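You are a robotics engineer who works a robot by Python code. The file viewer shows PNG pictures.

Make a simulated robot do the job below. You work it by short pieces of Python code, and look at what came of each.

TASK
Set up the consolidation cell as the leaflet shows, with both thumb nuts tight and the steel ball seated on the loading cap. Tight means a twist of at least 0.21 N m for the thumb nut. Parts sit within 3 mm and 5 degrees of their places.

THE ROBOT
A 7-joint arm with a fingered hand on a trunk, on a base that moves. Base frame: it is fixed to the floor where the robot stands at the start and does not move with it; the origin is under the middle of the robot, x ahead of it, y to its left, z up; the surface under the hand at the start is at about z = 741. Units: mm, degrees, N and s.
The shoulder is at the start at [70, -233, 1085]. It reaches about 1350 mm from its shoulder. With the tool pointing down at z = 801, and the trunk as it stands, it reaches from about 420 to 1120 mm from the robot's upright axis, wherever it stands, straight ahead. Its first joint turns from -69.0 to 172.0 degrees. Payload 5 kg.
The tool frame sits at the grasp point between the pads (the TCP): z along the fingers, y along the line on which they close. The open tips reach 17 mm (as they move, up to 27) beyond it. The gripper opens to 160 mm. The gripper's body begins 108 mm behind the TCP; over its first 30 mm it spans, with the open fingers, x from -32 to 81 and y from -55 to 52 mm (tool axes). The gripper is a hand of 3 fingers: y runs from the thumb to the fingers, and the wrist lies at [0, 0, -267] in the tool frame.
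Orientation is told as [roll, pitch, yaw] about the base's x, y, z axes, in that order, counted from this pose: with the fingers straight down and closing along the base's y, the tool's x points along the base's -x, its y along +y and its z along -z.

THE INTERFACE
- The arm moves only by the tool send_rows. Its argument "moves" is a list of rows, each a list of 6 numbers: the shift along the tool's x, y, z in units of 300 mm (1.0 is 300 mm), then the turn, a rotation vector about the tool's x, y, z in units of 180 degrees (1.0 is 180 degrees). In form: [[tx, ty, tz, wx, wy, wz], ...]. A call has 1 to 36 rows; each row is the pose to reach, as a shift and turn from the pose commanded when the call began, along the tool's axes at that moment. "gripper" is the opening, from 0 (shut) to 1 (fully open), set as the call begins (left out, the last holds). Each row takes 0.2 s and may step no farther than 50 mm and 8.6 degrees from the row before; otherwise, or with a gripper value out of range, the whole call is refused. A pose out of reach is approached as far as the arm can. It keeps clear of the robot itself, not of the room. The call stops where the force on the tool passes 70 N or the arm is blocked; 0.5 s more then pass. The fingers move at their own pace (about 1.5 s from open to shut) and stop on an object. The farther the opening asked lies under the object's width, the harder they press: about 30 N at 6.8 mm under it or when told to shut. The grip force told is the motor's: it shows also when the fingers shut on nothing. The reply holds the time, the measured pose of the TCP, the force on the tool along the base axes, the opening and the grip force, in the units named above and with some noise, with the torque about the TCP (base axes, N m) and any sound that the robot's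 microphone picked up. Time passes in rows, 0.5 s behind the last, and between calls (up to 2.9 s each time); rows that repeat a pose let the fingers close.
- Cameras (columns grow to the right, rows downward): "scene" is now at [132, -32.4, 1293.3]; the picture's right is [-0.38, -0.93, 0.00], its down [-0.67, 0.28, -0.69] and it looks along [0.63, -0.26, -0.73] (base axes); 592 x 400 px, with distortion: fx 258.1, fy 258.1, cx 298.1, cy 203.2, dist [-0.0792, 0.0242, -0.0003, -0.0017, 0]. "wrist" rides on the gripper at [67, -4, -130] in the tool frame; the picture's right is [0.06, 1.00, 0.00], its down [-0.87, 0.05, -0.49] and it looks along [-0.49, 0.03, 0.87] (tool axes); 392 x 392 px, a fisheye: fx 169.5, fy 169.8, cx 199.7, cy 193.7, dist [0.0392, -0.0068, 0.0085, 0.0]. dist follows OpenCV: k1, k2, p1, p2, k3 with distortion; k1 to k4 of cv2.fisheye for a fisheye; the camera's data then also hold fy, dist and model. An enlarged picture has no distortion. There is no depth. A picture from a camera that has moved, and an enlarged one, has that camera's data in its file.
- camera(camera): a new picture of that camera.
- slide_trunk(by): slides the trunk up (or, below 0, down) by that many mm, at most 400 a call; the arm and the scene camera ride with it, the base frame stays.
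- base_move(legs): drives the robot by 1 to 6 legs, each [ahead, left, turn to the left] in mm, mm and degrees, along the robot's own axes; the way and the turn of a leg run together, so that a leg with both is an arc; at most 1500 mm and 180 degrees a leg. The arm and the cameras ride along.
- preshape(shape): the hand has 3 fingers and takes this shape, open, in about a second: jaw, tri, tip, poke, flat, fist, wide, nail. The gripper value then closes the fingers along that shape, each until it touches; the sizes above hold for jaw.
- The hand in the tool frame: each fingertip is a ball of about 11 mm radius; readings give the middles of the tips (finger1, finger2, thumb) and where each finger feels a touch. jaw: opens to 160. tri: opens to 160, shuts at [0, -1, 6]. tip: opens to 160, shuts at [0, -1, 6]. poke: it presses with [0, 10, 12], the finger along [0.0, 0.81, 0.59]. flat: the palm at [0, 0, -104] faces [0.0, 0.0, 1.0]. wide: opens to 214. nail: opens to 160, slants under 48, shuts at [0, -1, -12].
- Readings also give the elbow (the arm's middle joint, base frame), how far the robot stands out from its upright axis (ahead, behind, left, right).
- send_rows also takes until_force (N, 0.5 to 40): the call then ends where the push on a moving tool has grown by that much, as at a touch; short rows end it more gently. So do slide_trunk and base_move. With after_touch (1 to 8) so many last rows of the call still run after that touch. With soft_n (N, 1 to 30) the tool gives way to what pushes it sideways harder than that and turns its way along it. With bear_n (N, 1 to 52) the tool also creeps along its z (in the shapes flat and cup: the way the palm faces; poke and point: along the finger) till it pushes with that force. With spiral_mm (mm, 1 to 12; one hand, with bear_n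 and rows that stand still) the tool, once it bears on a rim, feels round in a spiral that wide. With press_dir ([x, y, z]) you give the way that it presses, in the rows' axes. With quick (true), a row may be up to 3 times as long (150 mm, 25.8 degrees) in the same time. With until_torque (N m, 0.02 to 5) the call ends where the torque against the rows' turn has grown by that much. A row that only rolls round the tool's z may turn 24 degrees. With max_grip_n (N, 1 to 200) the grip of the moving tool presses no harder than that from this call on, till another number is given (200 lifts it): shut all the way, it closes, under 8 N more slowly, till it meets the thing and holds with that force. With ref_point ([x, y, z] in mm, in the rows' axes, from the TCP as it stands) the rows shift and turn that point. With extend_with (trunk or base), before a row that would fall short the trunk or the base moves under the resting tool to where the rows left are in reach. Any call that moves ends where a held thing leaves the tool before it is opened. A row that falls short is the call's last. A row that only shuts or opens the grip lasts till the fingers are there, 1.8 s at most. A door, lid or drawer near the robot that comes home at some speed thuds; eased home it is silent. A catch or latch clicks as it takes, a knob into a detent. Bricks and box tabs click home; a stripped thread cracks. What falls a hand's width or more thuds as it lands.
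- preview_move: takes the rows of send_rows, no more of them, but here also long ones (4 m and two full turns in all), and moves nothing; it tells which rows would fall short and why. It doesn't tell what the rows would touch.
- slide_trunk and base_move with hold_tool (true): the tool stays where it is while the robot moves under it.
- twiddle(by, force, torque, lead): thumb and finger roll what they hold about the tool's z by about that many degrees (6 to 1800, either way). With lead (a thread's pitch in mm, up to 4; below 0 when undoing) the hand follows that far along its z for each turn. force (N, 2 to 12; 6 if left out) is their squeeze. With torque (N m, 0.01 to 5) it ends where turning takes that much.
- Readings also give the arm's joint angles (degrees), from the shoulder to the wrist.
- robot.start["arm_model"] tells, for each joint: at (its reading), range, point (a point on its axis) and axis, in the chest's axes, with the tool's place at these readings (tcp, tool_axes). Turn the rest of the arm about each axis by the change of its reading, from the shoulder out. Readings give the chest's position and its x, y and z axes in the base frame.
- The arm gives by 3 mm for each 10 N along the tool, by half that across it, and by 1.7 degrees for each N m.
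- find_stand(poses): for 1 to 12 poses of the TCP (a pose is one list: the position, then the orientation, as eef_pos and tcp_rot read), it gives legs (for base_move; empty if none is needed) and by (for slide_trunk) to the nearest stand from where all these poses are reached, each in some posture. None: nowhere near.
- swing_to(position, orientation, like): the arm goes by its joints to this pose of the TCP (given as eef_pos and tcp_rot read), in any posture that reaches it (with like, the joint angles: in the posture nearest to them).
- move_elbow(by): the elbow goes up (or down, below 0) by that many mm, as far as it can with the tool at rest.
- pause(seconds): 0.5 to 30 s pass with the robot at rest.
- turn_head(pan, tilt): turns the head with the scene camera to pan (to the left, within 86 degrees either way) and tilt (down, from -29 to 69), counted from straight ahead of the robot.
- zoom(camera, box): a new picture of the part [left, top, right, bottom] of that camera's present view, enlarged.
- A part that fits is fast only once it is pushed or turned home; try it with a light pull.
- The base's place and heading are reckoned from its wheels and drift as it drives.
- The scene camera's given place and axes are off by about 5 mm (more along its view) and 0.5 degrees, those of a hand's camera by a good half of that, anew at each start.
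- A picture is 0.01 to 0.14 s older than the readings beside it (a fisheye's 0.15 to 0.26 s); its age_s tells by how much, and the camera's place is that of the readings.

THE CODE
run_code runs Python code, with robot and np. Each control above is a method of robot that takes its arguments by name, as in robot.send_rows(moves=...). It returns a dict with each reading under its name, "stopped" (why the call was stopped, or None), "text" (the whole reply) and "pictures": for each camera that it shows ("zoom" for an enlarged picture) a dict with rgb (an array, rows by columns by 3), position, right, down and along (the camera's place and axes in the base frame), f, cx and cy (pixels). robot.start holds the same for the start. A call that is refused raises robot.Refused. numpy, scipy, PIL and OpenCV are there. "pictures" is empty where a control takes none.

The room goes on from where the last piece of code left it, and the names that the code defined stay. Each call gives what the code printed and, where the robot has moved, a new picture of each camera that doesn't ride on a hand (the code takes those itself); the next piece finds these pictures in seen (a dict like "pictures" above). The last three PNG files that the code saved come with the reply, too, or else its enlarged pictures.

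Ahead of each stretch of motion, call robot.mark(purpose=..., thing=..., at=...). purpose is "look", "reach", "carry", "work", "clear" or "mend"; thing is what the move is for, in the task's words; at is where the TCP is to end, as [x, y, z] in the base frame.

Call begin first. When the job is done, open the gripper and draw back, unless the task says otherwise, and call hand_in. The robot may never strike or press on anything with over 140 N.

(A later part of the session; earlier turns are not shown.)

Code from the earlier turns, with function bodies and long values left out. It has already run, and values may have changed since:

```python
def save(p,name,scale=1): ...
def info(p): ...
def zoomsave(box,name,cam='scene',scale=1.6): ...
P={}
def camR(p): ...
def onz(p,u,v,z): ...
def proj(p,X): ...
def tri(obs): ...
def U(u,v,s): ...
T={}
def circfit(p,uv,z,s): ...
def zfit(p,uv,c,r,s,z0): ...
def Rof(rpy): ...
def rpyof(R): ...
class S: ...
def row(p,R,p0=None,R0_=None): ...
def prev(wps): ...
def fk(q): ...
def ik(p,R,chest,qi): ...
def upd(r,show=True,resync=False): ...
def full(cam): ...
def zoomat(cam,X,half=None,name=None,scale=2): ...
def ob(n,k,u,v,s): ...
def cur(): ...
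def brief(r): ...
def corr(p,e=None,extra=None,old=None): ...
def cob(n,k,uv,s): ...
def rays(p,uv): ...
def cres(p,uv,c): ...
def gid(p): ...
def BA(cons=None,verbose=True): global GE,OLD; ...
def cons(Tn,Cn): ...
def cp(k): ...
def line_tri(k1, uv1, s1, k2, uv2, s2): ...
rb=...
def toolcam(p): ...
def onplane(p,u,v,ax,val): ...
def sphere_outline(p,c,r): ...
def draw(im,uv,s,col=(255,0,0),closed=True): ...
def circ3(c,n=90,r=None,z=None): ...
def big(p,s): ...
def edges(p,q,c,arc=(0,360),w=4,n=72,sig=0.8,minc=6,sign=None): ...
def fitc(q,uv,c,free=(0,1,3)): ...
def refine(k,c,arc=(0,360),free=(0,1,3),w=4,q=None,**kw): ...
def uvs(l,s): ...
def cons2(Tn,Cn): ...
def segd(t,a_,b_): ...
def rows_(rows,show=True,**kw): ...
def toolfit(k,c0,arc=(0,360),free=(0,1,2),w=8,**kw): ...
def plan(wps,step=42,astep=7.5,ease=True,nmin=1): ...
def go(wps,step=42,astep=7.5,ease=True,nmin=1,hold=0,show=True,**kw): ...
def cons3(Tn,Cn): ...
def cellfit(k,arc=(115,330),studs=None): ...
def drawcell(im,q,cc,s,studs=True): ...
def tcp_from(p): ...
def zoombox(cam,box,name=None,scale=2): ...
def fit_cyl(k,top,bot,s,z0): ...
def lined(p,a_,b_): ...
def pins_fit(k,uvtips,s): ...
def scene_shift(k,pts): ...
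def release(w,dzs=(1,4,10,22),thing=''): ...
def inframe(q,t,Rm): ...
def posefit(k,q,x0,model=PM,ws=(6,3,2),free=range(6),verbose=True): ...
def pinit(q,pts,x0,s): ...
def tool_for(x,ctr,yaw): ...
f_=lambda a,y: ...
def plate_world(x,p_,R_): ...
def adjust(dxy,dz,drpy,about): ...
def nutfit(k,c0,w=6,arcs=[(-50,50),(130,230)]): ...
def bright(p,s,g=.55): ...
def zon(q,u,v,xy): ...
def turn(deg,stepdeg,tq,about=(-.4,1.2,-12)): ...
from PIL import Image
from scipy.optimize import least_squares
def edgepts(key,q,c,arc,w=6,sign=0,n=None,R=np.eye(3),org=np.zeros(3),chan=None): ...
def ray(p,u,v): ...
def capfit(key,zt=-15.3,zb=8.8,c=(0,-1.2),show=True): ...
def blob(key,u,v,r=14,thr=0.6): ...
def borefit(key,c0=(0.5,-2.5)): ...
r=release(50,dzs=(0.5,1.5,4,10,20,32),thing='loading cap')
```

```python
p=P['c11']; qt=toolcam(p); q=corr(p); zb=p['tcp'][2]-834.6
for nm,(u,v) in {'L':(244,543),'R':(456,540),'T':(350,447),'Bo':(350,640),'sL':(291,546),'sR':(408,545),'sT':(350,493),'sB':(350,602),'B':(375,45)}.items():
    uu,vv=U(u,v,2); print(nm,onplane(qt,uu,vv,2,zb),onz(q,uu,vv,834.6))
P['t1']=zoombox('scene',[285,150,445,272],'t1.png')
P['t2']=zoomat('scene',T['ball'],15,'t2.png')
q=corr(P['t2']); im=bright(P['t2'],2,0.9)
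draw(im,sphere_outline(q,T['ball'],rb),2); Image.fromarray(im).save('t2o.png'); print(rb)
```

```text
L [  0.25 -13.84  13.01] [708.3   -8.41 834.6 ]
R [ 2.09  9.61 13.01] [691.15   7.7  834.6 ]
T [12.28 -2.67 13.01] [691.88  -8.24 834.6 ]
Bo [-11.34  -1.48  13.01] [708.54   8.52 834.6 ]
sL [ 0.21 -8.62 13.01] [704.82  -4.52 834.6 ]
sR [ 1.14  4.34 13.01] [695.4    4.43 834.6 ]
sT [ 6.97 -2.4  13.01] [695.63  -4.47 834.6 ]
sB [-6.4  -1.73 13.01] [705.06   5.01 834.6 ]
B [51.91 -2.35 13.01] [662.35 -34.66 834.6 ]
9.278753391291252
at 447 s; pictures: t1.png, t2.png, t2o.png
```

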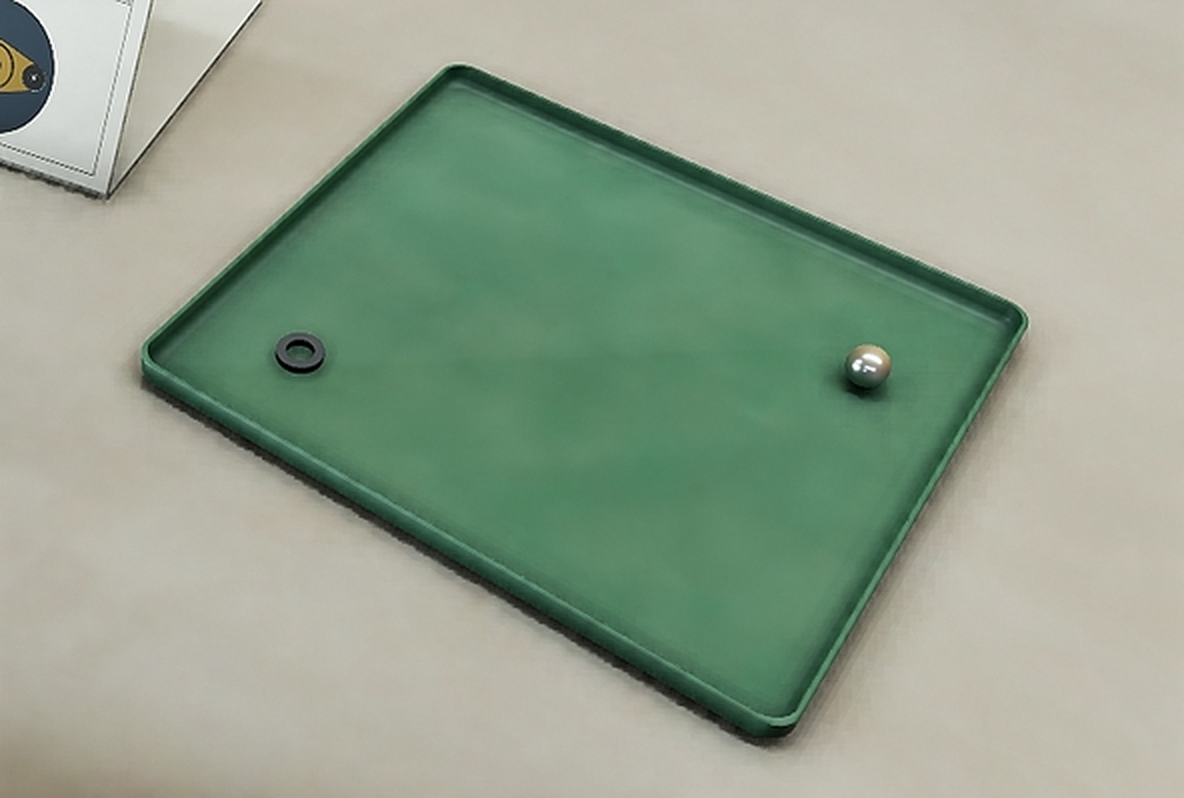

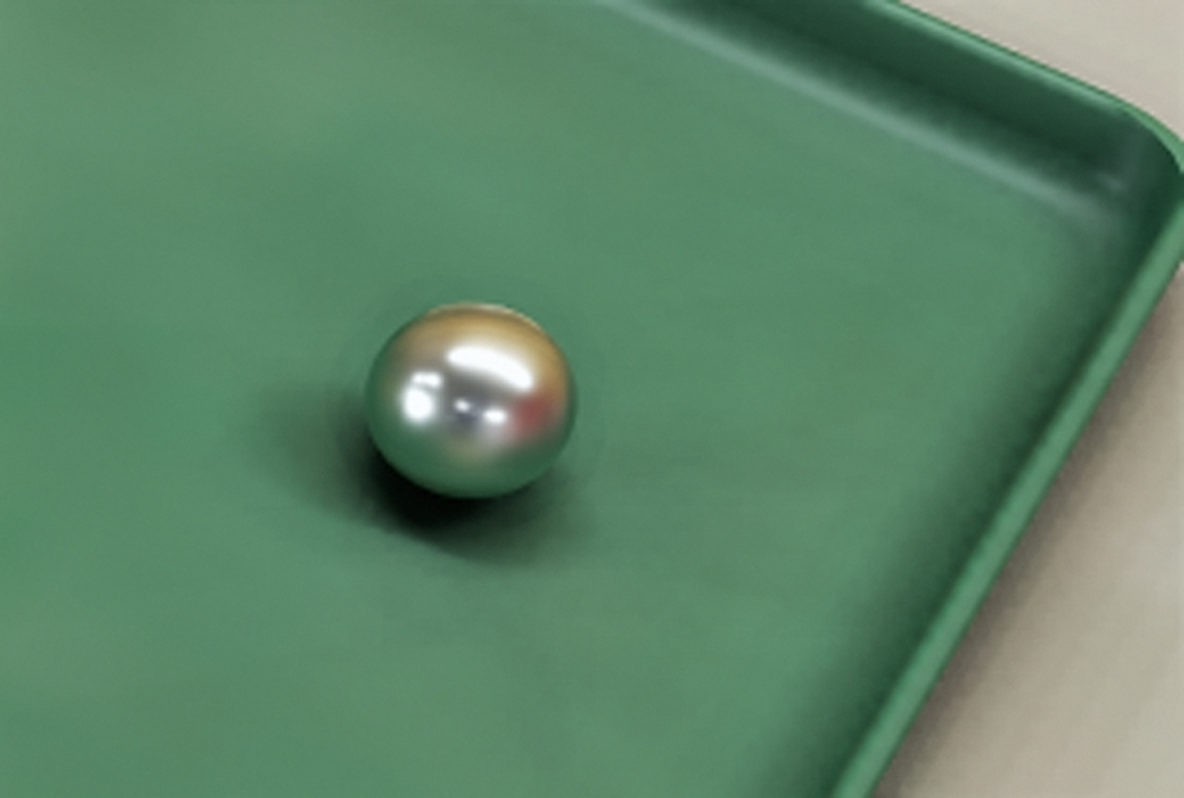

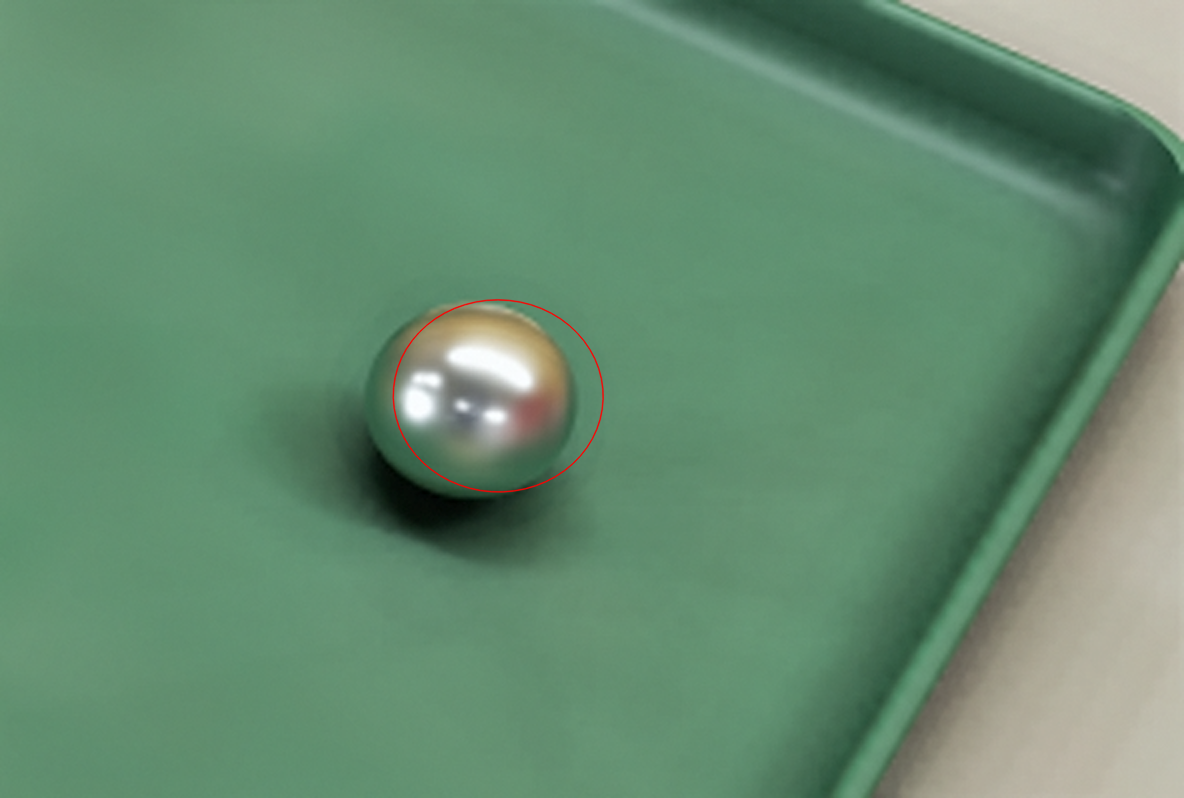

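```python
q=corr(P['t1'])
cs=[onz(q,*U(u,v,2),764.5) for u,v in [(141,355),(452,62),(1033,314),(789,731)]]
print(np.round(cs,1))
ball=onz(corr(P['t2']),*U(471,400,2),762.6); print(ball)
cs=np.array(cs)[:,:2]
for i in range(4):
    a,b=cs[i],cs[(i+1)%4]; d=(b-a)/np.linalg.norm(b-a); n=np.array([-d[1],d[0]])
    print(i,np.degrees(np.arctan2(n[1],n[0])).round(1),((a-ball[:2])@n).round(1))
```

```text
[[ 568.6 -219.4  764.5]
 [ 713.  -450.3  764.5]
 [ 451.1 -611.2  764.5]
 [ 308.5 -377.3  764.5]]
[ 451.36 -521.51  762.6 ]
0 32.0 259.6
1 -58.4 76.2
2 -148.6 46.9
3 121.3 197.4
at 447 s; pictures: none, as the robot has not moved
```

```python
robot.mark(purpose='reach',thing='steel ball',at=[452.3,-524.8,754])
r=go([([668,-28,862],42),([552,-200,850],38),([462,-492,806],32),([452.3,-524.8,783],32)],gripper=27/160,max_grip_n=5)
P['b1']=zoombox('wrist',[160,150,240,230],'b1.png')
print(P['b1']['tcp'])
```

```text
16 rows; cmd [ 452.3 -524.8  783.     0.     0.    32. ] err [-3.2  2.5 -0.5  0.   0.  -0.1]
{'stopped': None, 'time_s': 450.5, 'eef_pos': [449.1, -522.3, 782.5], 'tcp_rot': [0.0, 0.0, 31.9], 'contact_force': [-0.7, 0.4, 0.1], 'moment': [0.0, 0.03, -0.02], 'width': 26.0, 'grasp_force': 0.0, 'fingertips': [[15.0, 24.1, -10.5], [-14.4, 24.5, -10.3], [-0.2, -24.8, -13.3]], "joints allow a turn about the tool's z of": [160.0, -180.0]}
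  q [124.0, 47.9, -128.0, 122.3, -68.9, 12.4, 14.2] chest [-21.7, -1.5, 1082.1]
[ 450.54 -523.25  781.81]
at 451 s; pictures: scene, b1.png
```

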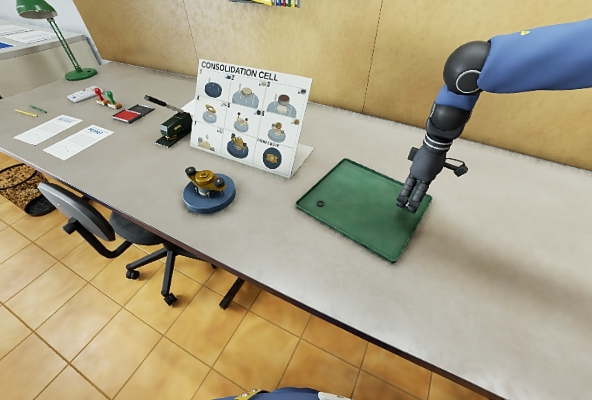

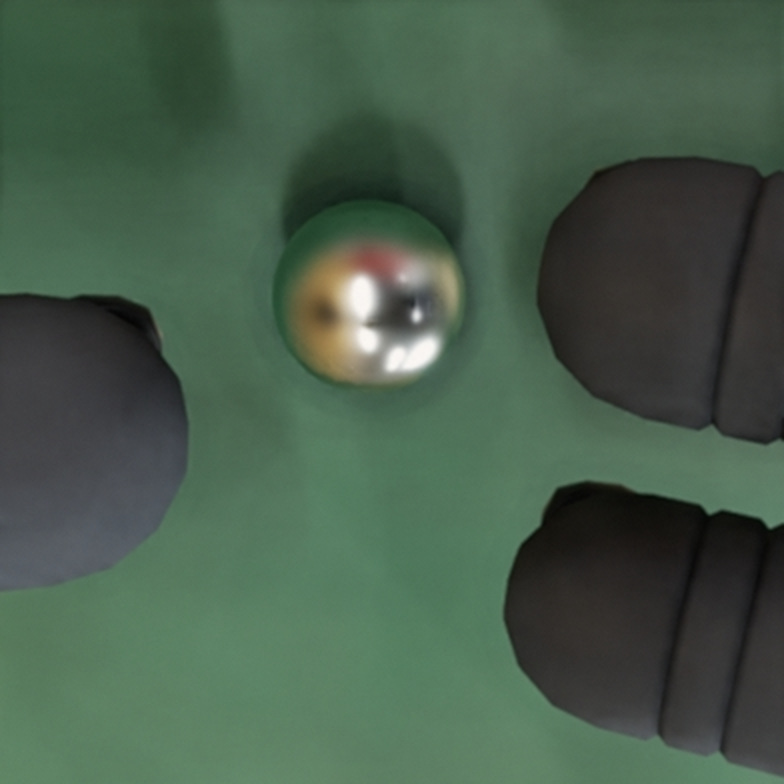

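```python
P['b2']=zoombox('wrist',[160,150,240,230],'b2.png')
p=P['b2']; qt=toolcam(p); print(p['tcp'])
def ballfit(key,c0,zfix=None,sign=0):
    p=P[key]; qt=toolcam(p)
    im=bright(p,2,0.8)
    draw(im,sphere_outline(qt,np.array(c0,float),rb),2); Image.fromarray(im).save(key+'o.png')
zb=p['tcp'][2]-762.6
c0=onplane(qt,*U(369,294,2),2,zb); print(c0, onz(corr(p),*U(369,294,2),762.6))
ballfit('b2',c0)
```

```text
[ 450.54 -523.25  781.81]
[-0.22  0.44 19.21] [ 450.49 -522.82  762.6 ]
at 451 s; pictures: b2.png, b2o.png
```

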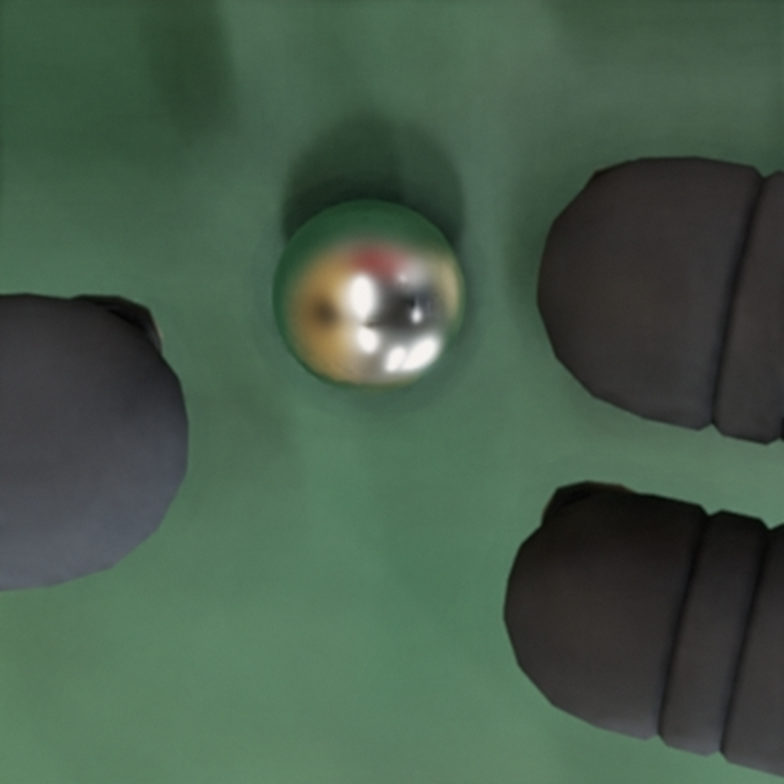

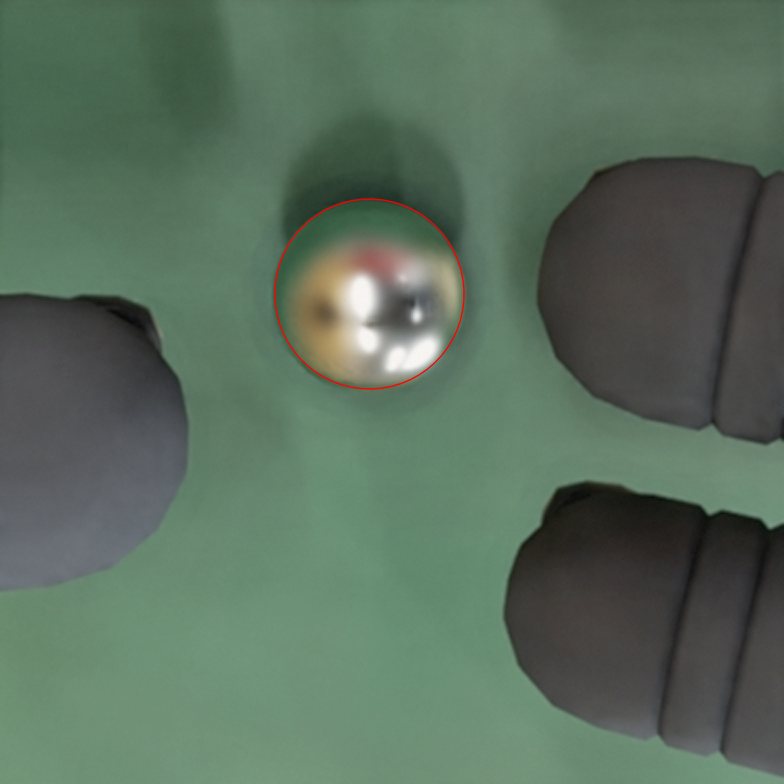

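```python
r=go([([453.2,-525.9,753.8],32)],step=10,until_force=3)
P['b3']=zoombox('wrist',[160,160,240,240],'b3.png')
qt=toolcam(P['b3']); print(P['b3']['tcp'])
```

```text
5 rows; cmd [ 453.2 -525.9  753.8    0.     0.    32. ] err [-2.2  1.8 -0.7  0.   0.  -0.1]
{'stopped': "stopped in row 5: the force on the tool changed by as much as was asked; the commanded pose now lies on the row's line, as far along as the tool got", 'time_s': 452.6, 'eef_pos': [451.0, -524.1, 753.1], 'tcp_rot': [0.0, 0.0, 31.9], 'contact_force': [0.4, 0.7, 1.4], 'moment': [0.07, 0.0, 0.02], 'width': 26.5, 'grasp_force': 0.0, 'fingertips': [[14.6, 24.4, -11.6], [-15.2, 23.8, -12.4], [-0.2, -24.8, -13.3]], 'touch': [None, [-15.8, 18.1, -0.6], None], "joints allow a turn about the tool's z of": [160.0, -180.0], 'stopped in row 5': "the force on the tool changed by as much as was asked; the commanded pose now lies on the row's line, as far along as the tool got"}
  q [121.4, 47.7, -128.8, 121.8, -67.2, 9.7, 13.9] chest [-21.6, -1.9, 1084.3]
[ 450.73 -524.5   753.19]
at 453 s; pictures: scene, b3.png
```

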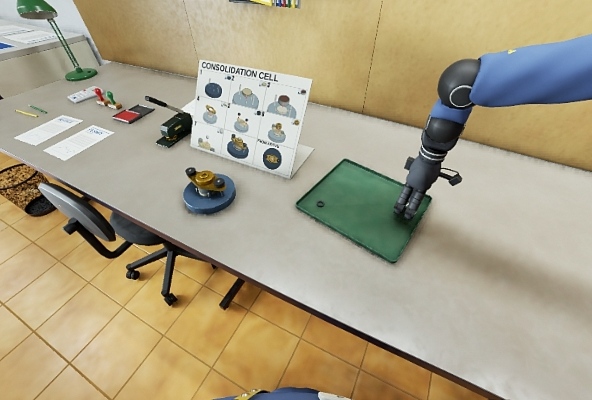

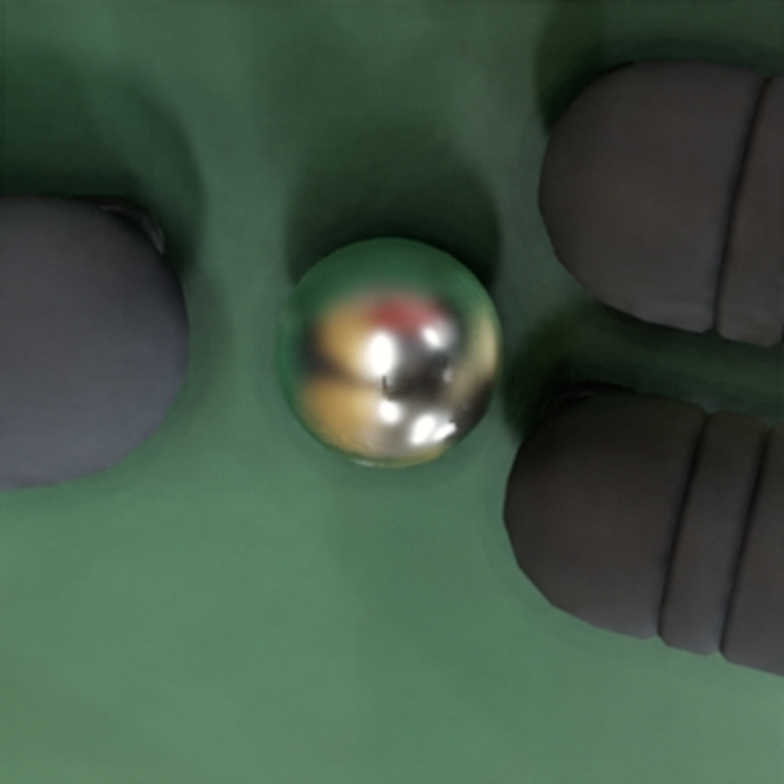

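```python
print(onplane(qt,*U(390,352,2),2,753.15-762.6))
r=rows_([[0]*6],gripper=0.0,max_grip_n=5)
P['b4']=zoombox('wrist',[160,160,240,240],'b4.png')
```

```text
[-1.33  2.44 -9.45]
{'stopped': None, 'time_s': 453.9, 'eef_pos': [450.9, -524.2, 752.9], 'tcp_rot': [0.0, 0.1, 31.9], 'contact_force': [1.3, 0.2, 0.1], 'mean force': [0.3, 0.34, 0.99], 'moment': [0.03, 0.02, 0.0], 'width': 7.8, 'grasp_force': 4.8, 'fingertips': [[14.6, 13.1, -12.0], [-15.2, 12.9, -12.3], [-0.2, -17.6, -13.1]], 'touch': [[8.6, 8.5, -9.6], [-7.5, 6.6, -10.9], [-0.3, -9.1, -11.3]], "joints allow a turn about the tool's z of": [160.0, -180.0]}
  q [121.4, 47.7, -128.8, 121.8, -67.3, 9.7, 13.9] chest [-21.6, -2.0, 1084.2]
at 454 s; pictures: scene, b4.png
```

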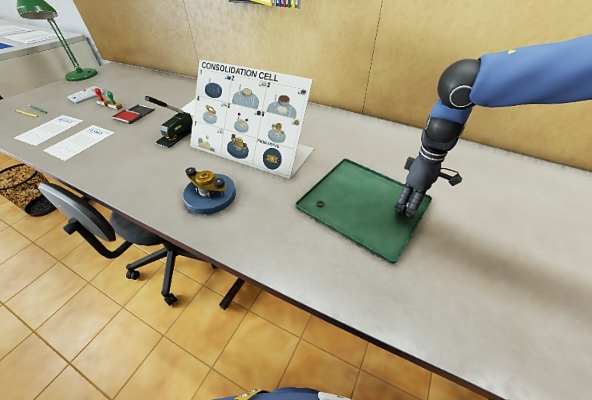

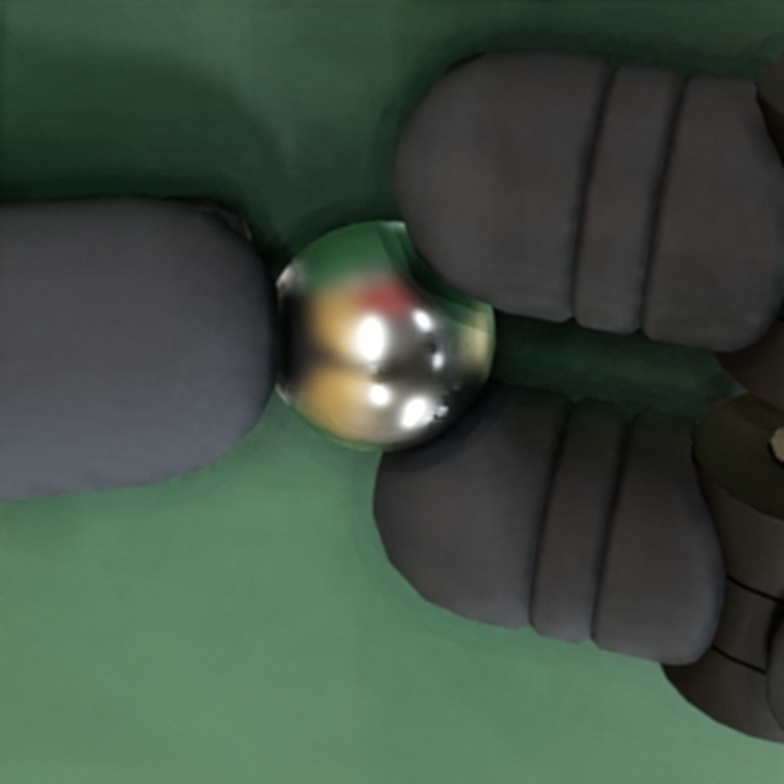

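```python
robot.mark(purpose='carry',thing='steel ball',at=[701.5,0.0,834])
r=go([([453.2,-525.9,780],32)],step=8)
P['b5']=zoombox('wrist',[160,160,240,240],'b5.png')
```

```text
5 rows; cmd [ 453.2 -525.9  780.     0.     0.    32. ] err [-3.9  1.7 -1.4 -0.1  0.  -0.1]
{'stopped': None, 'time_s': 455.3, 'eef_pos': [449.3, -524.2, 778.6], 'tcp_rot': [-0.1, 0.0, 31.9], 'contact_force': [0.1, 0.2, 1.4], 'moment': [0.0, 0.0, 0.03], 'width': 6.4, 'grasp_force': 4.9, 'fingertips': [[15.1, 12.3, -12.0], [-14.4, 12.4, -12.1], [-0.8, -17.3, -13.9]], 'touch': [[8.1, 7.3, -11.4], [-8.0, 6.8, -11.4], [0.2, -7.1, -12.4]], "joints allow a turn about the tool's z of": [160.0, -180.0]}
  q [123.2, 48.1, -127.6, 122.1, -69.0, 11.8, 13.9] chest [-21.6, -2.0, 1084.2]
at 455 s; pictures: scene, b5.png
```

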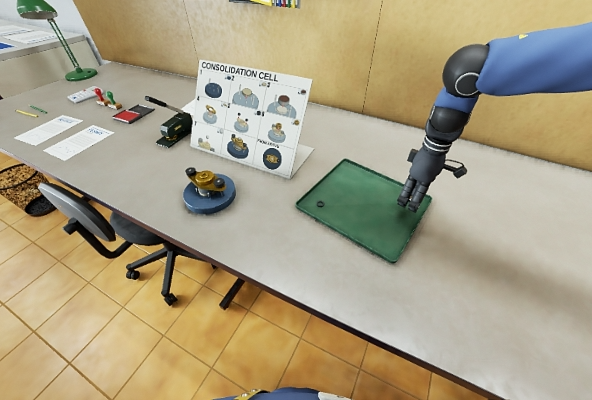

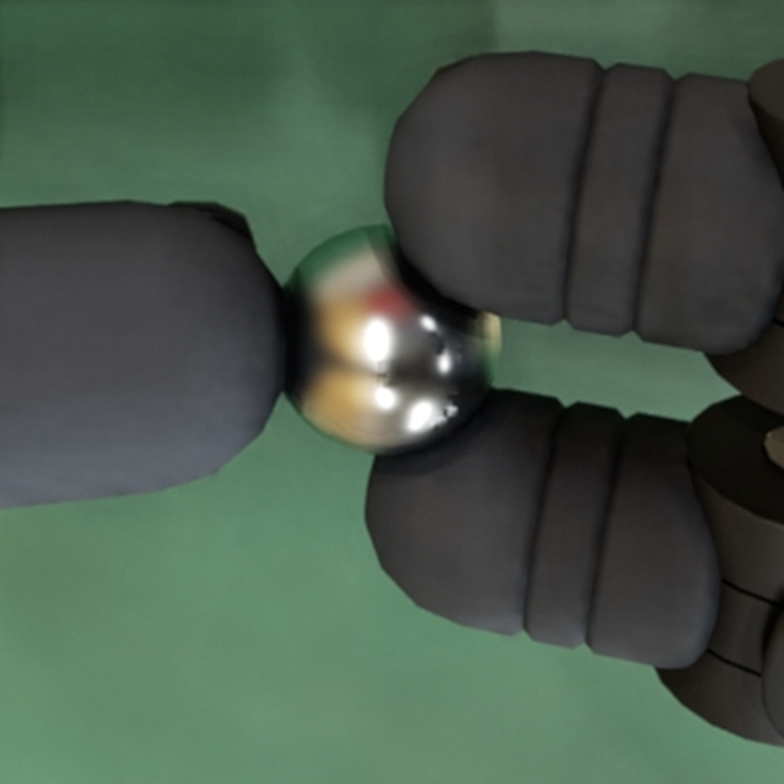

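```python
r=go([([463,-490,812],32),([552,-200,855],38),([672,-26,866],42.7),([700.7,-2.6,859],42.7),([700.7,-2.6,846],42.7)],step=38)
P['b6']=zoombox('wrist',[160,150,240,230],'b6.png')
P['b6s']=zoomat('scene',np.array([700,2,835.]),25,'b6s.png')
print(P['b6']['tcp'])
```

```text
18 rows; cmd [700.7  -2.6 846.    0.    0.   42.7] err [ 2.5  0.9  0.5 -0.2 -0.2 -0.5]
{'stopped': None, 'time_s': 459.9, 'eef_pos': [703.2, -1.7, 846.5], 'tcp_rot': [-0.2, -0.2, 42.2], 'contact_force': [0.2, 0.5, 0.2], 'moment': [-0.03, 0.04, -0.02], 'width': 6.4, 'grasp_force': 4.9, 'fingertips': [[15.1, 12.3, -12.0], [-14.4, 12.4, -12.1], [-0.8, -17.3, -13.9]], 'touch': [[7.7, 6.5, -10.6], [-8.3, 6.8, -11.3], [-0.6, -7.2, -11.9]], "joints allow a turn about the tool's z of": [140.0, -150.0]}
  q [118.1, -7.3, -110.2, 90.0, -65.8, 27.4, 32.9] chest [-19.0, 2.2, 1086.0]
[703.74  -2.58 846.23]
at 460 s; pictures: scene, b6.png, b6s.png
```

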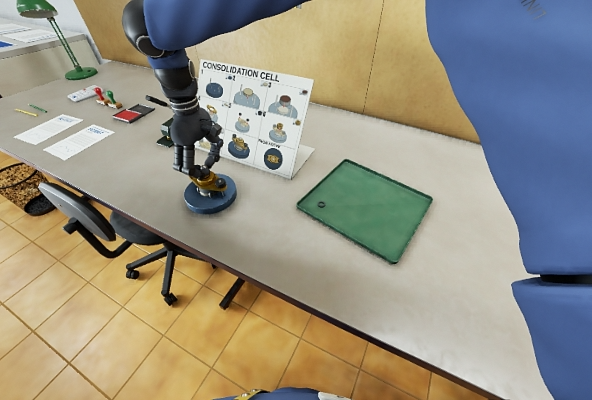

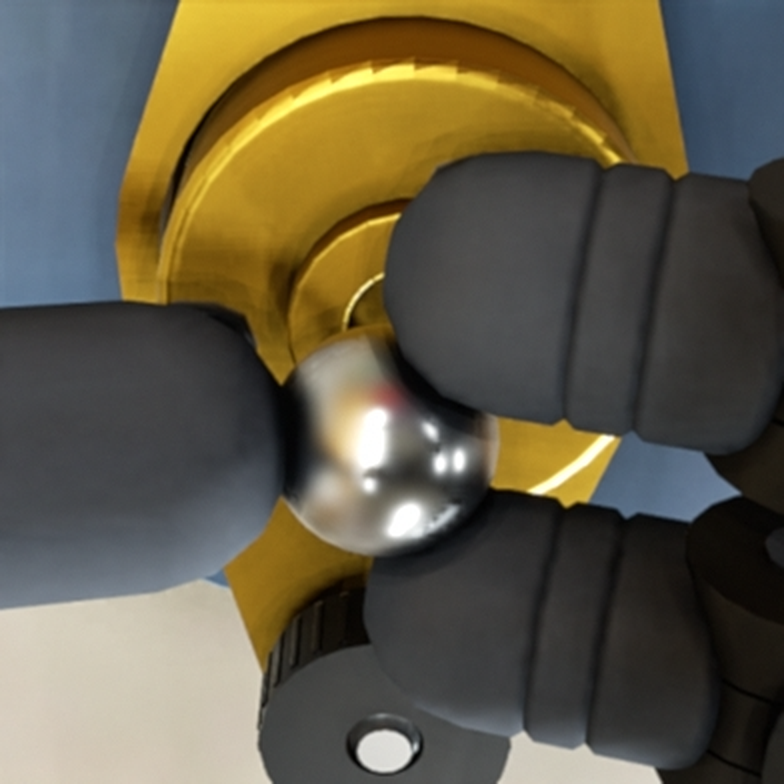

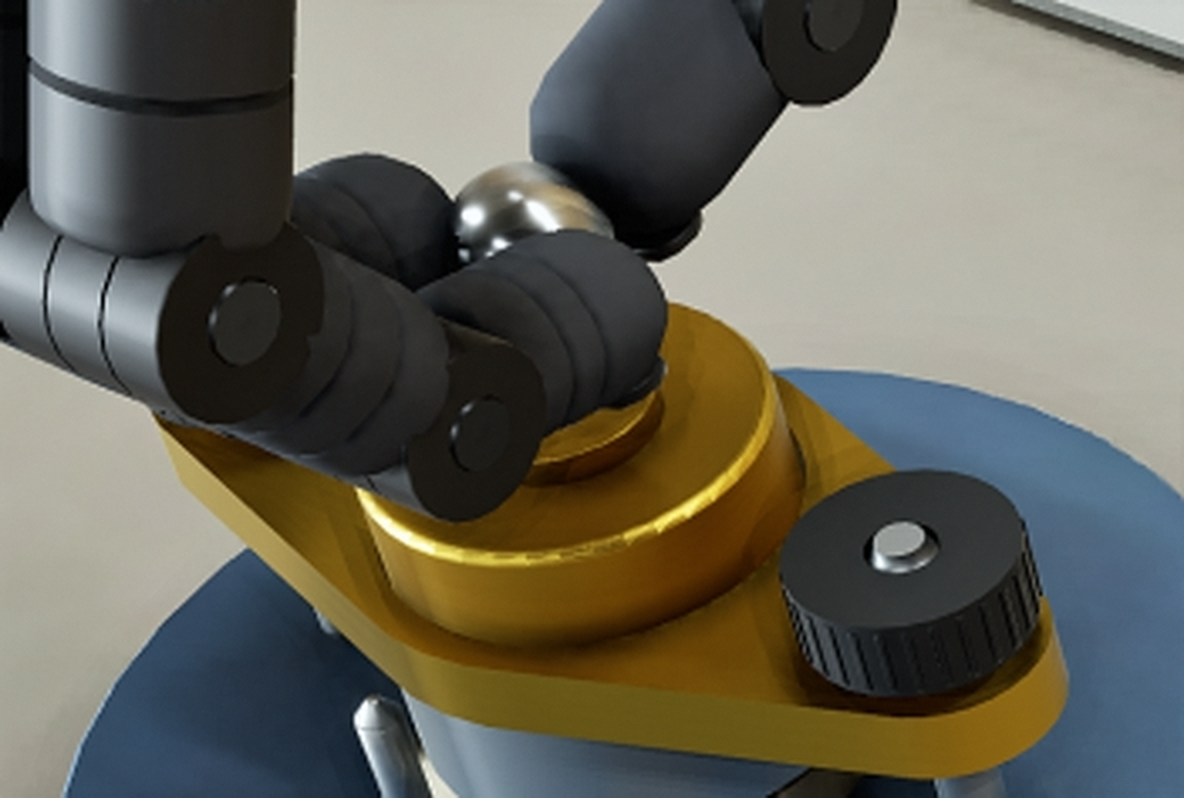

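```python
p=P['b6']; qt=toolcam(p); zb=846.4-834.6
cb=onplane(qt,*U(386,440,2),2,-9.8); print('ball',cb)
def cfit(pts,z,r):
    X=np.array([onplane(qt,*U(u,v,2),2,z) for u,v in pts])
    f=least_squares(lambda x:np.hypot(X[:,0]-x[0],X[:,1]-x[1])-r,[0,0]); return f.x,np.std(f.fun)
print('boss',cfit([(289,315),(296,283),(320,247),(355,223),(395,213),(294,350)],zb,11.8))
print('socket',cfit([(343,320),(350,298),(365,282),(382,272)],zb,6.6))
b=borefit('b6',(2.0,4.0))
im=bright(p,2,0.9); draw(im,sphere_outline(qt,cb,rb),2)
for r_ in (11.8,6.6): draw(im,proj(qt,circ3([2.0,4.5,zb,r_])),2,(0,0,255))
Image.fromarray(im).save('b6o.png')
```

```text
ball [ 0.03  2.02 -9.8 ]
boss (array([0.05, 4.72]), np.float64(0.1193619177907409))
socket (array([-0.27,  4.53]), np.float64(0.04284418181384264))
bore [1.18 4.92] 0.40265978168156386
at 460 s; pictures: b6b.png, b6o.png
```

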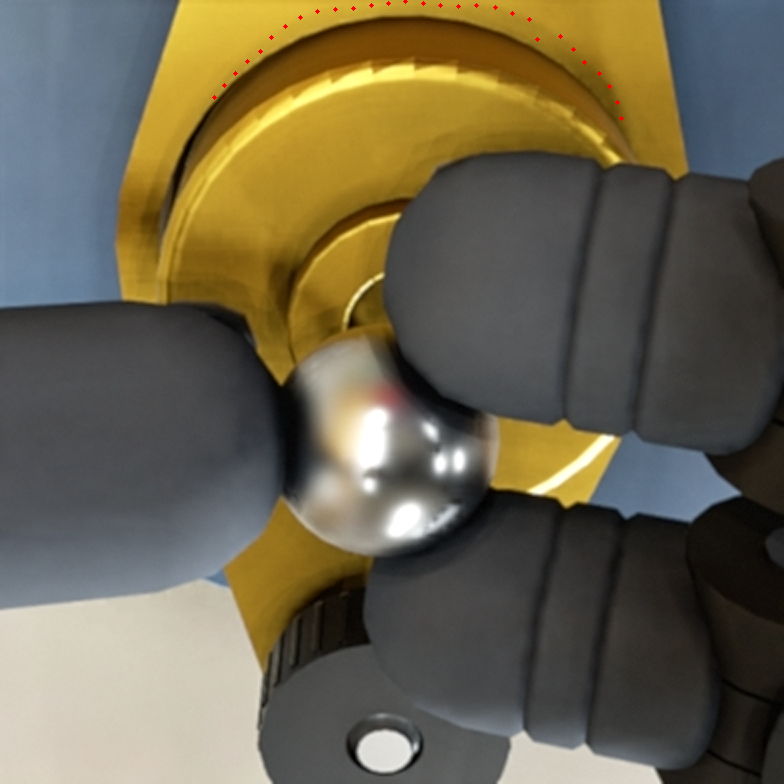

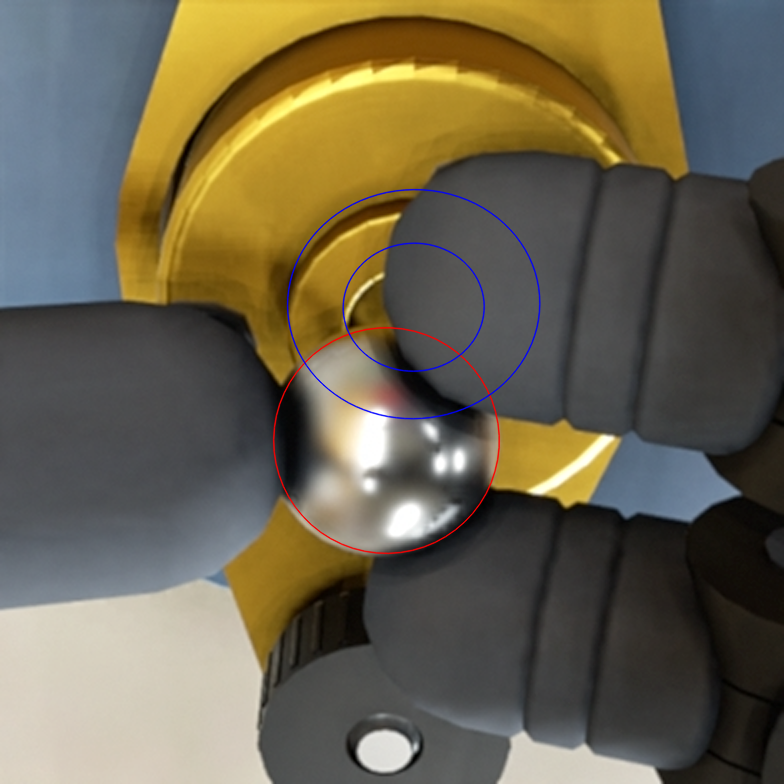

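```python
r=go([([698.8,-0.5,840],42.7),([698.8,-0.5,830.5],42.7)],step=2.0,ease=False,until_force=2.5)
P['b7']=zoombox('wrist',[160,150,240,230],'b7.png')
P['b7s']=zoomat('scene',np.array([700,2,835.]),25,'b7s.png')
print(P['b7']['tcp'])
```

```text
9 rows; cmd [698.8  -0.5 832.4   0.    0.   42.7] err [ 1.5 -0.3 -0.  -0.2 -0.2 -0.5]
{'stopped': "stopped in row 9: the force on the tool changed by as much as was asked; the commanded pose now lies on the row's line, as far along as the tool got", 'time_s': 462.4, 'eef_pos': [700.3, -0.8, 832.4], 'tcp_rot': [-0.2, -0.2, 42.2], 'contact_force': [0.3, 0.7, 0.2], 'moment': [-0.02, 0.01, 0.02], 'width': 6.5, 'grasp_force': 4.7, 'fingertips': [[15.1, 12.3, -12.0], [-14.4, 12.4, -12.1], [-0.8, -17.3, -13.9]], 'touch': [[8.4, 6.4, -11.6], [-8.1, 6.6, -11.8], [-0.7, -6.9, -10.9]], "joints allow a turn about the tool's z of": [140.0, -150.0], 'stopped in row 9': "the force on the tool changed by as much as was asked; the commanded pose now lies on the row's line, as far along as the tool got"}
  q [117.7, -7.5, -110.9, 90.7, -64.8, 26.7, 33.8] chest [-18.5, 2.8, 1083.9]
[700.12  -2.28 832.7 ]
at 462 s; pictures: scene, b7.png, b7s.png
```

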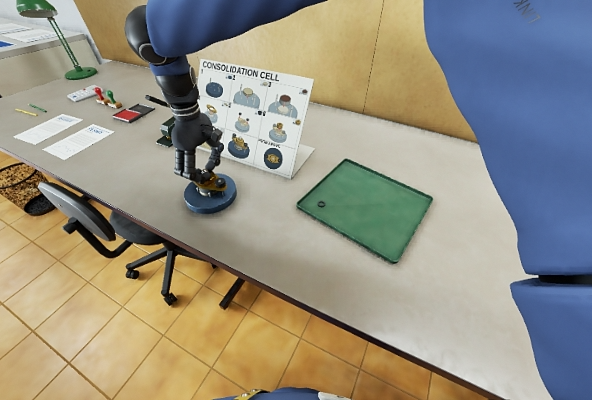

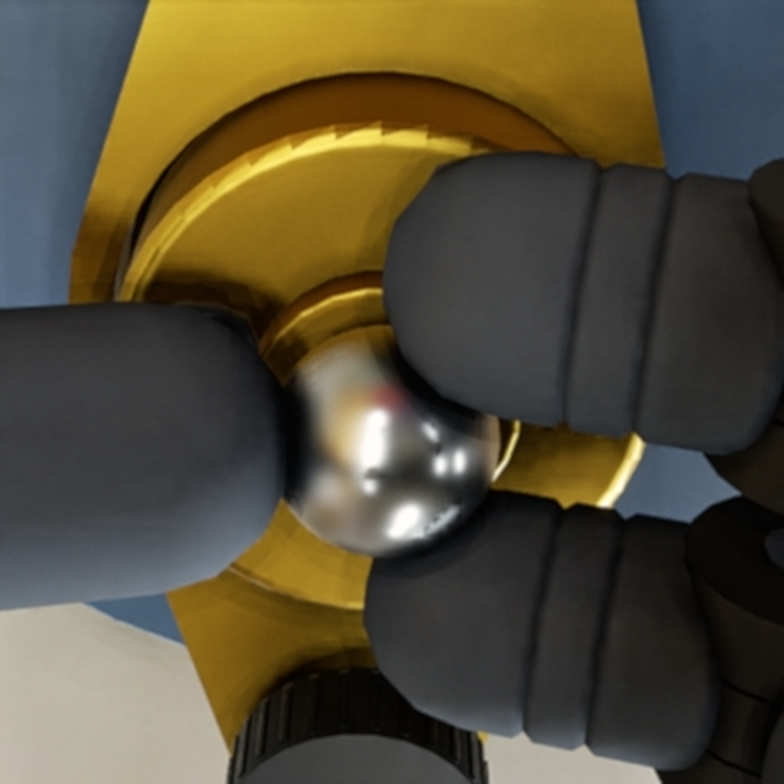

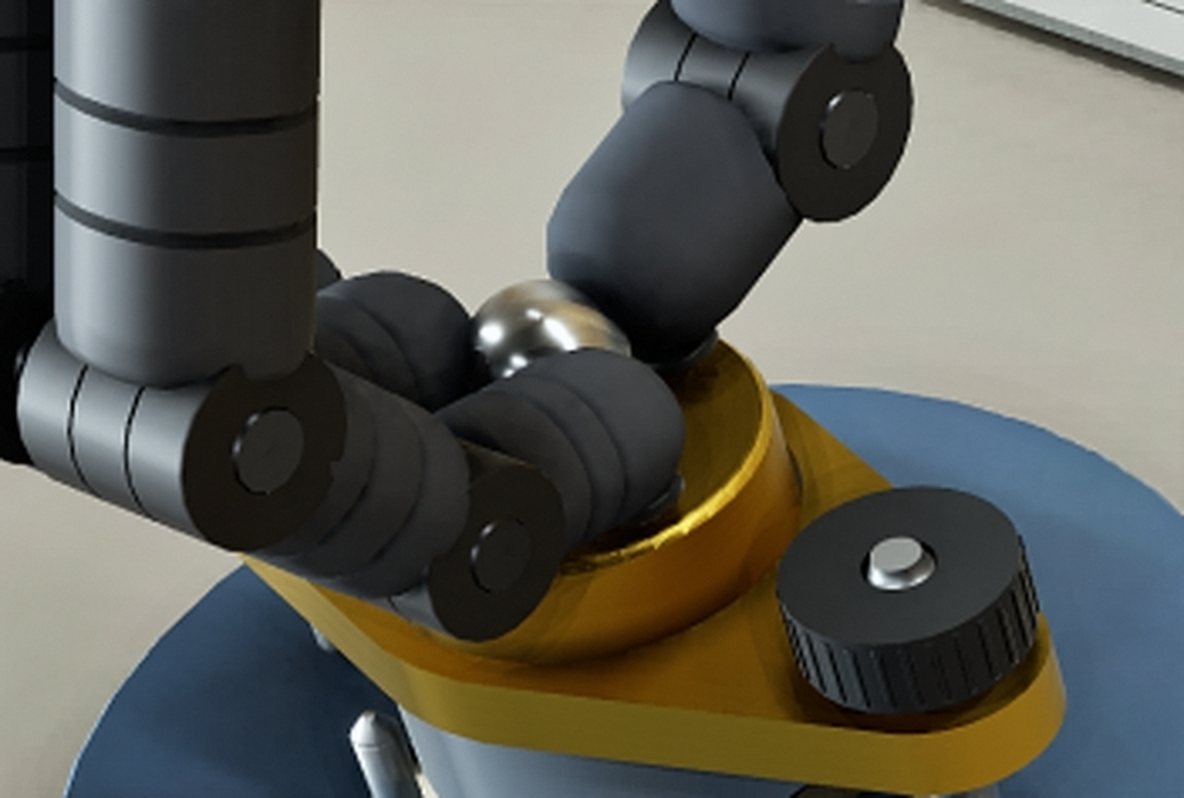

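```python
p=P['b7']; qt=toolcam(p); zb=832.5-834.6
print('boss',cfit([(266,353),(290,320),(325,298),(370,288),(520,430),(512,460),(498,480)],zb,11.8))
print('ball',onplane(qt,*U(386,442,2),2,-9.8))
```

```text
boss (array([-1.33,  2.41]), np.float64(0.15847083166173925))
ball [-0.16  2.04 -9.8 ]
at 462 s; pictures: none, as the robot has not moved
```

```python
r=release(22,dzs=(0.3,1,4,12,26,42),thing='steel ball')
P['b8']=zoombox('wrist',[130,90,270,230],'b8.png')
P['b8s']=zoomat('scene',np.array([700,2,835.]),25,'b8s.png')
print(P['b8']['tcp'],r['eef_pos'])
```

```text
None 23.2 [-0.1, -0.1, 0.5]
[698.98   0.43 876.15] [698.5, -0.0, 875.4]
at 465 s; pictures: scene, b8.png, b8s.png
```

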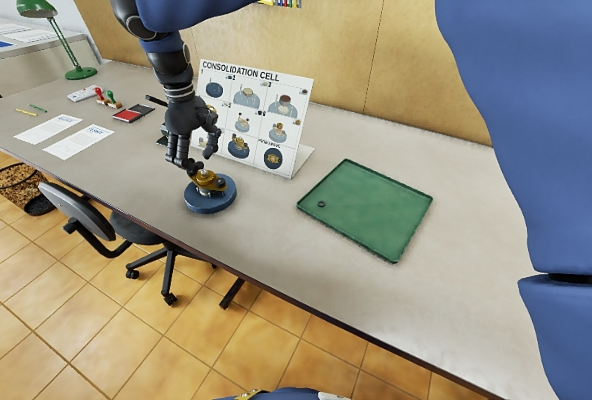

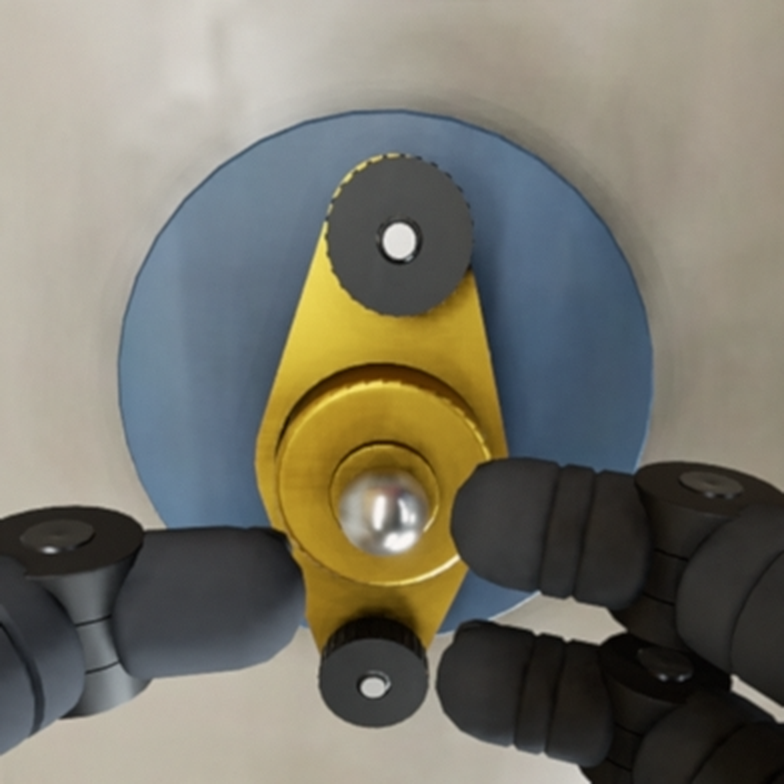

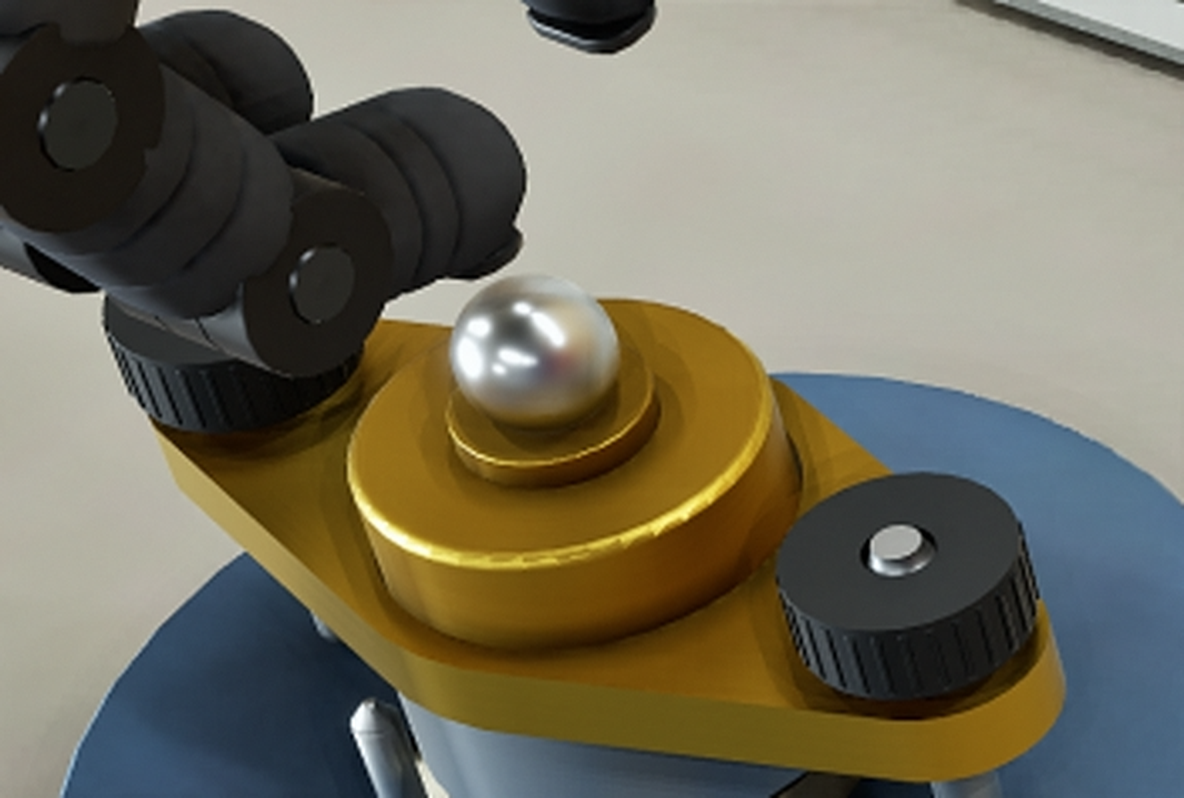

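```python
robot.mark(purpose='clear',thing='consolidation cell',at=[590,-70,960])
r=go([([680,-10,915],42.7),([590,-70,960],42.7)],gripper=1.0)
P['f1']=zoomat('scene',np.array([700,2,810.]),50,'f1.png')
P['f2']=zoombox('scene',[185,55,320,185],'f2.png')
P['f3']=zoombox('wrist',[120,170,280,330],'f3.png')
```

```text
6 rows; cmd [590.  -70.  960.    0.    0.   42.7] err [-0.1 -0.7 -1.5 -0.2 -0.3 -0.5]
{'stopped': None, 'time_s': 466.6, 'eef_pos': [589.9, -70.7, 958.5], 'tcp_rot': [-0.2, -0.3, 42.2], 'contact_force': [0.1, -0.4, -0.2], 'moment': [0.0, 0.02, 0.01], 'width': 159.2, 'grasp_force': 0.0, 'fingertips': [[14.9, 91.3, 5.4], [-15.2, 90.0, 7.2], [0.6, -92.1, 5.3]], "joints allow a turn about the tool's z of": [130.0, -230.0]}
  q [126.7, 5.5, -102.9, 107.7, -69.3, 31.5, 38.5] chest [-18.8, 2.0, 1084.2]
at 467 s; pictures: scene, f1.png, f2.png, f3.png
```

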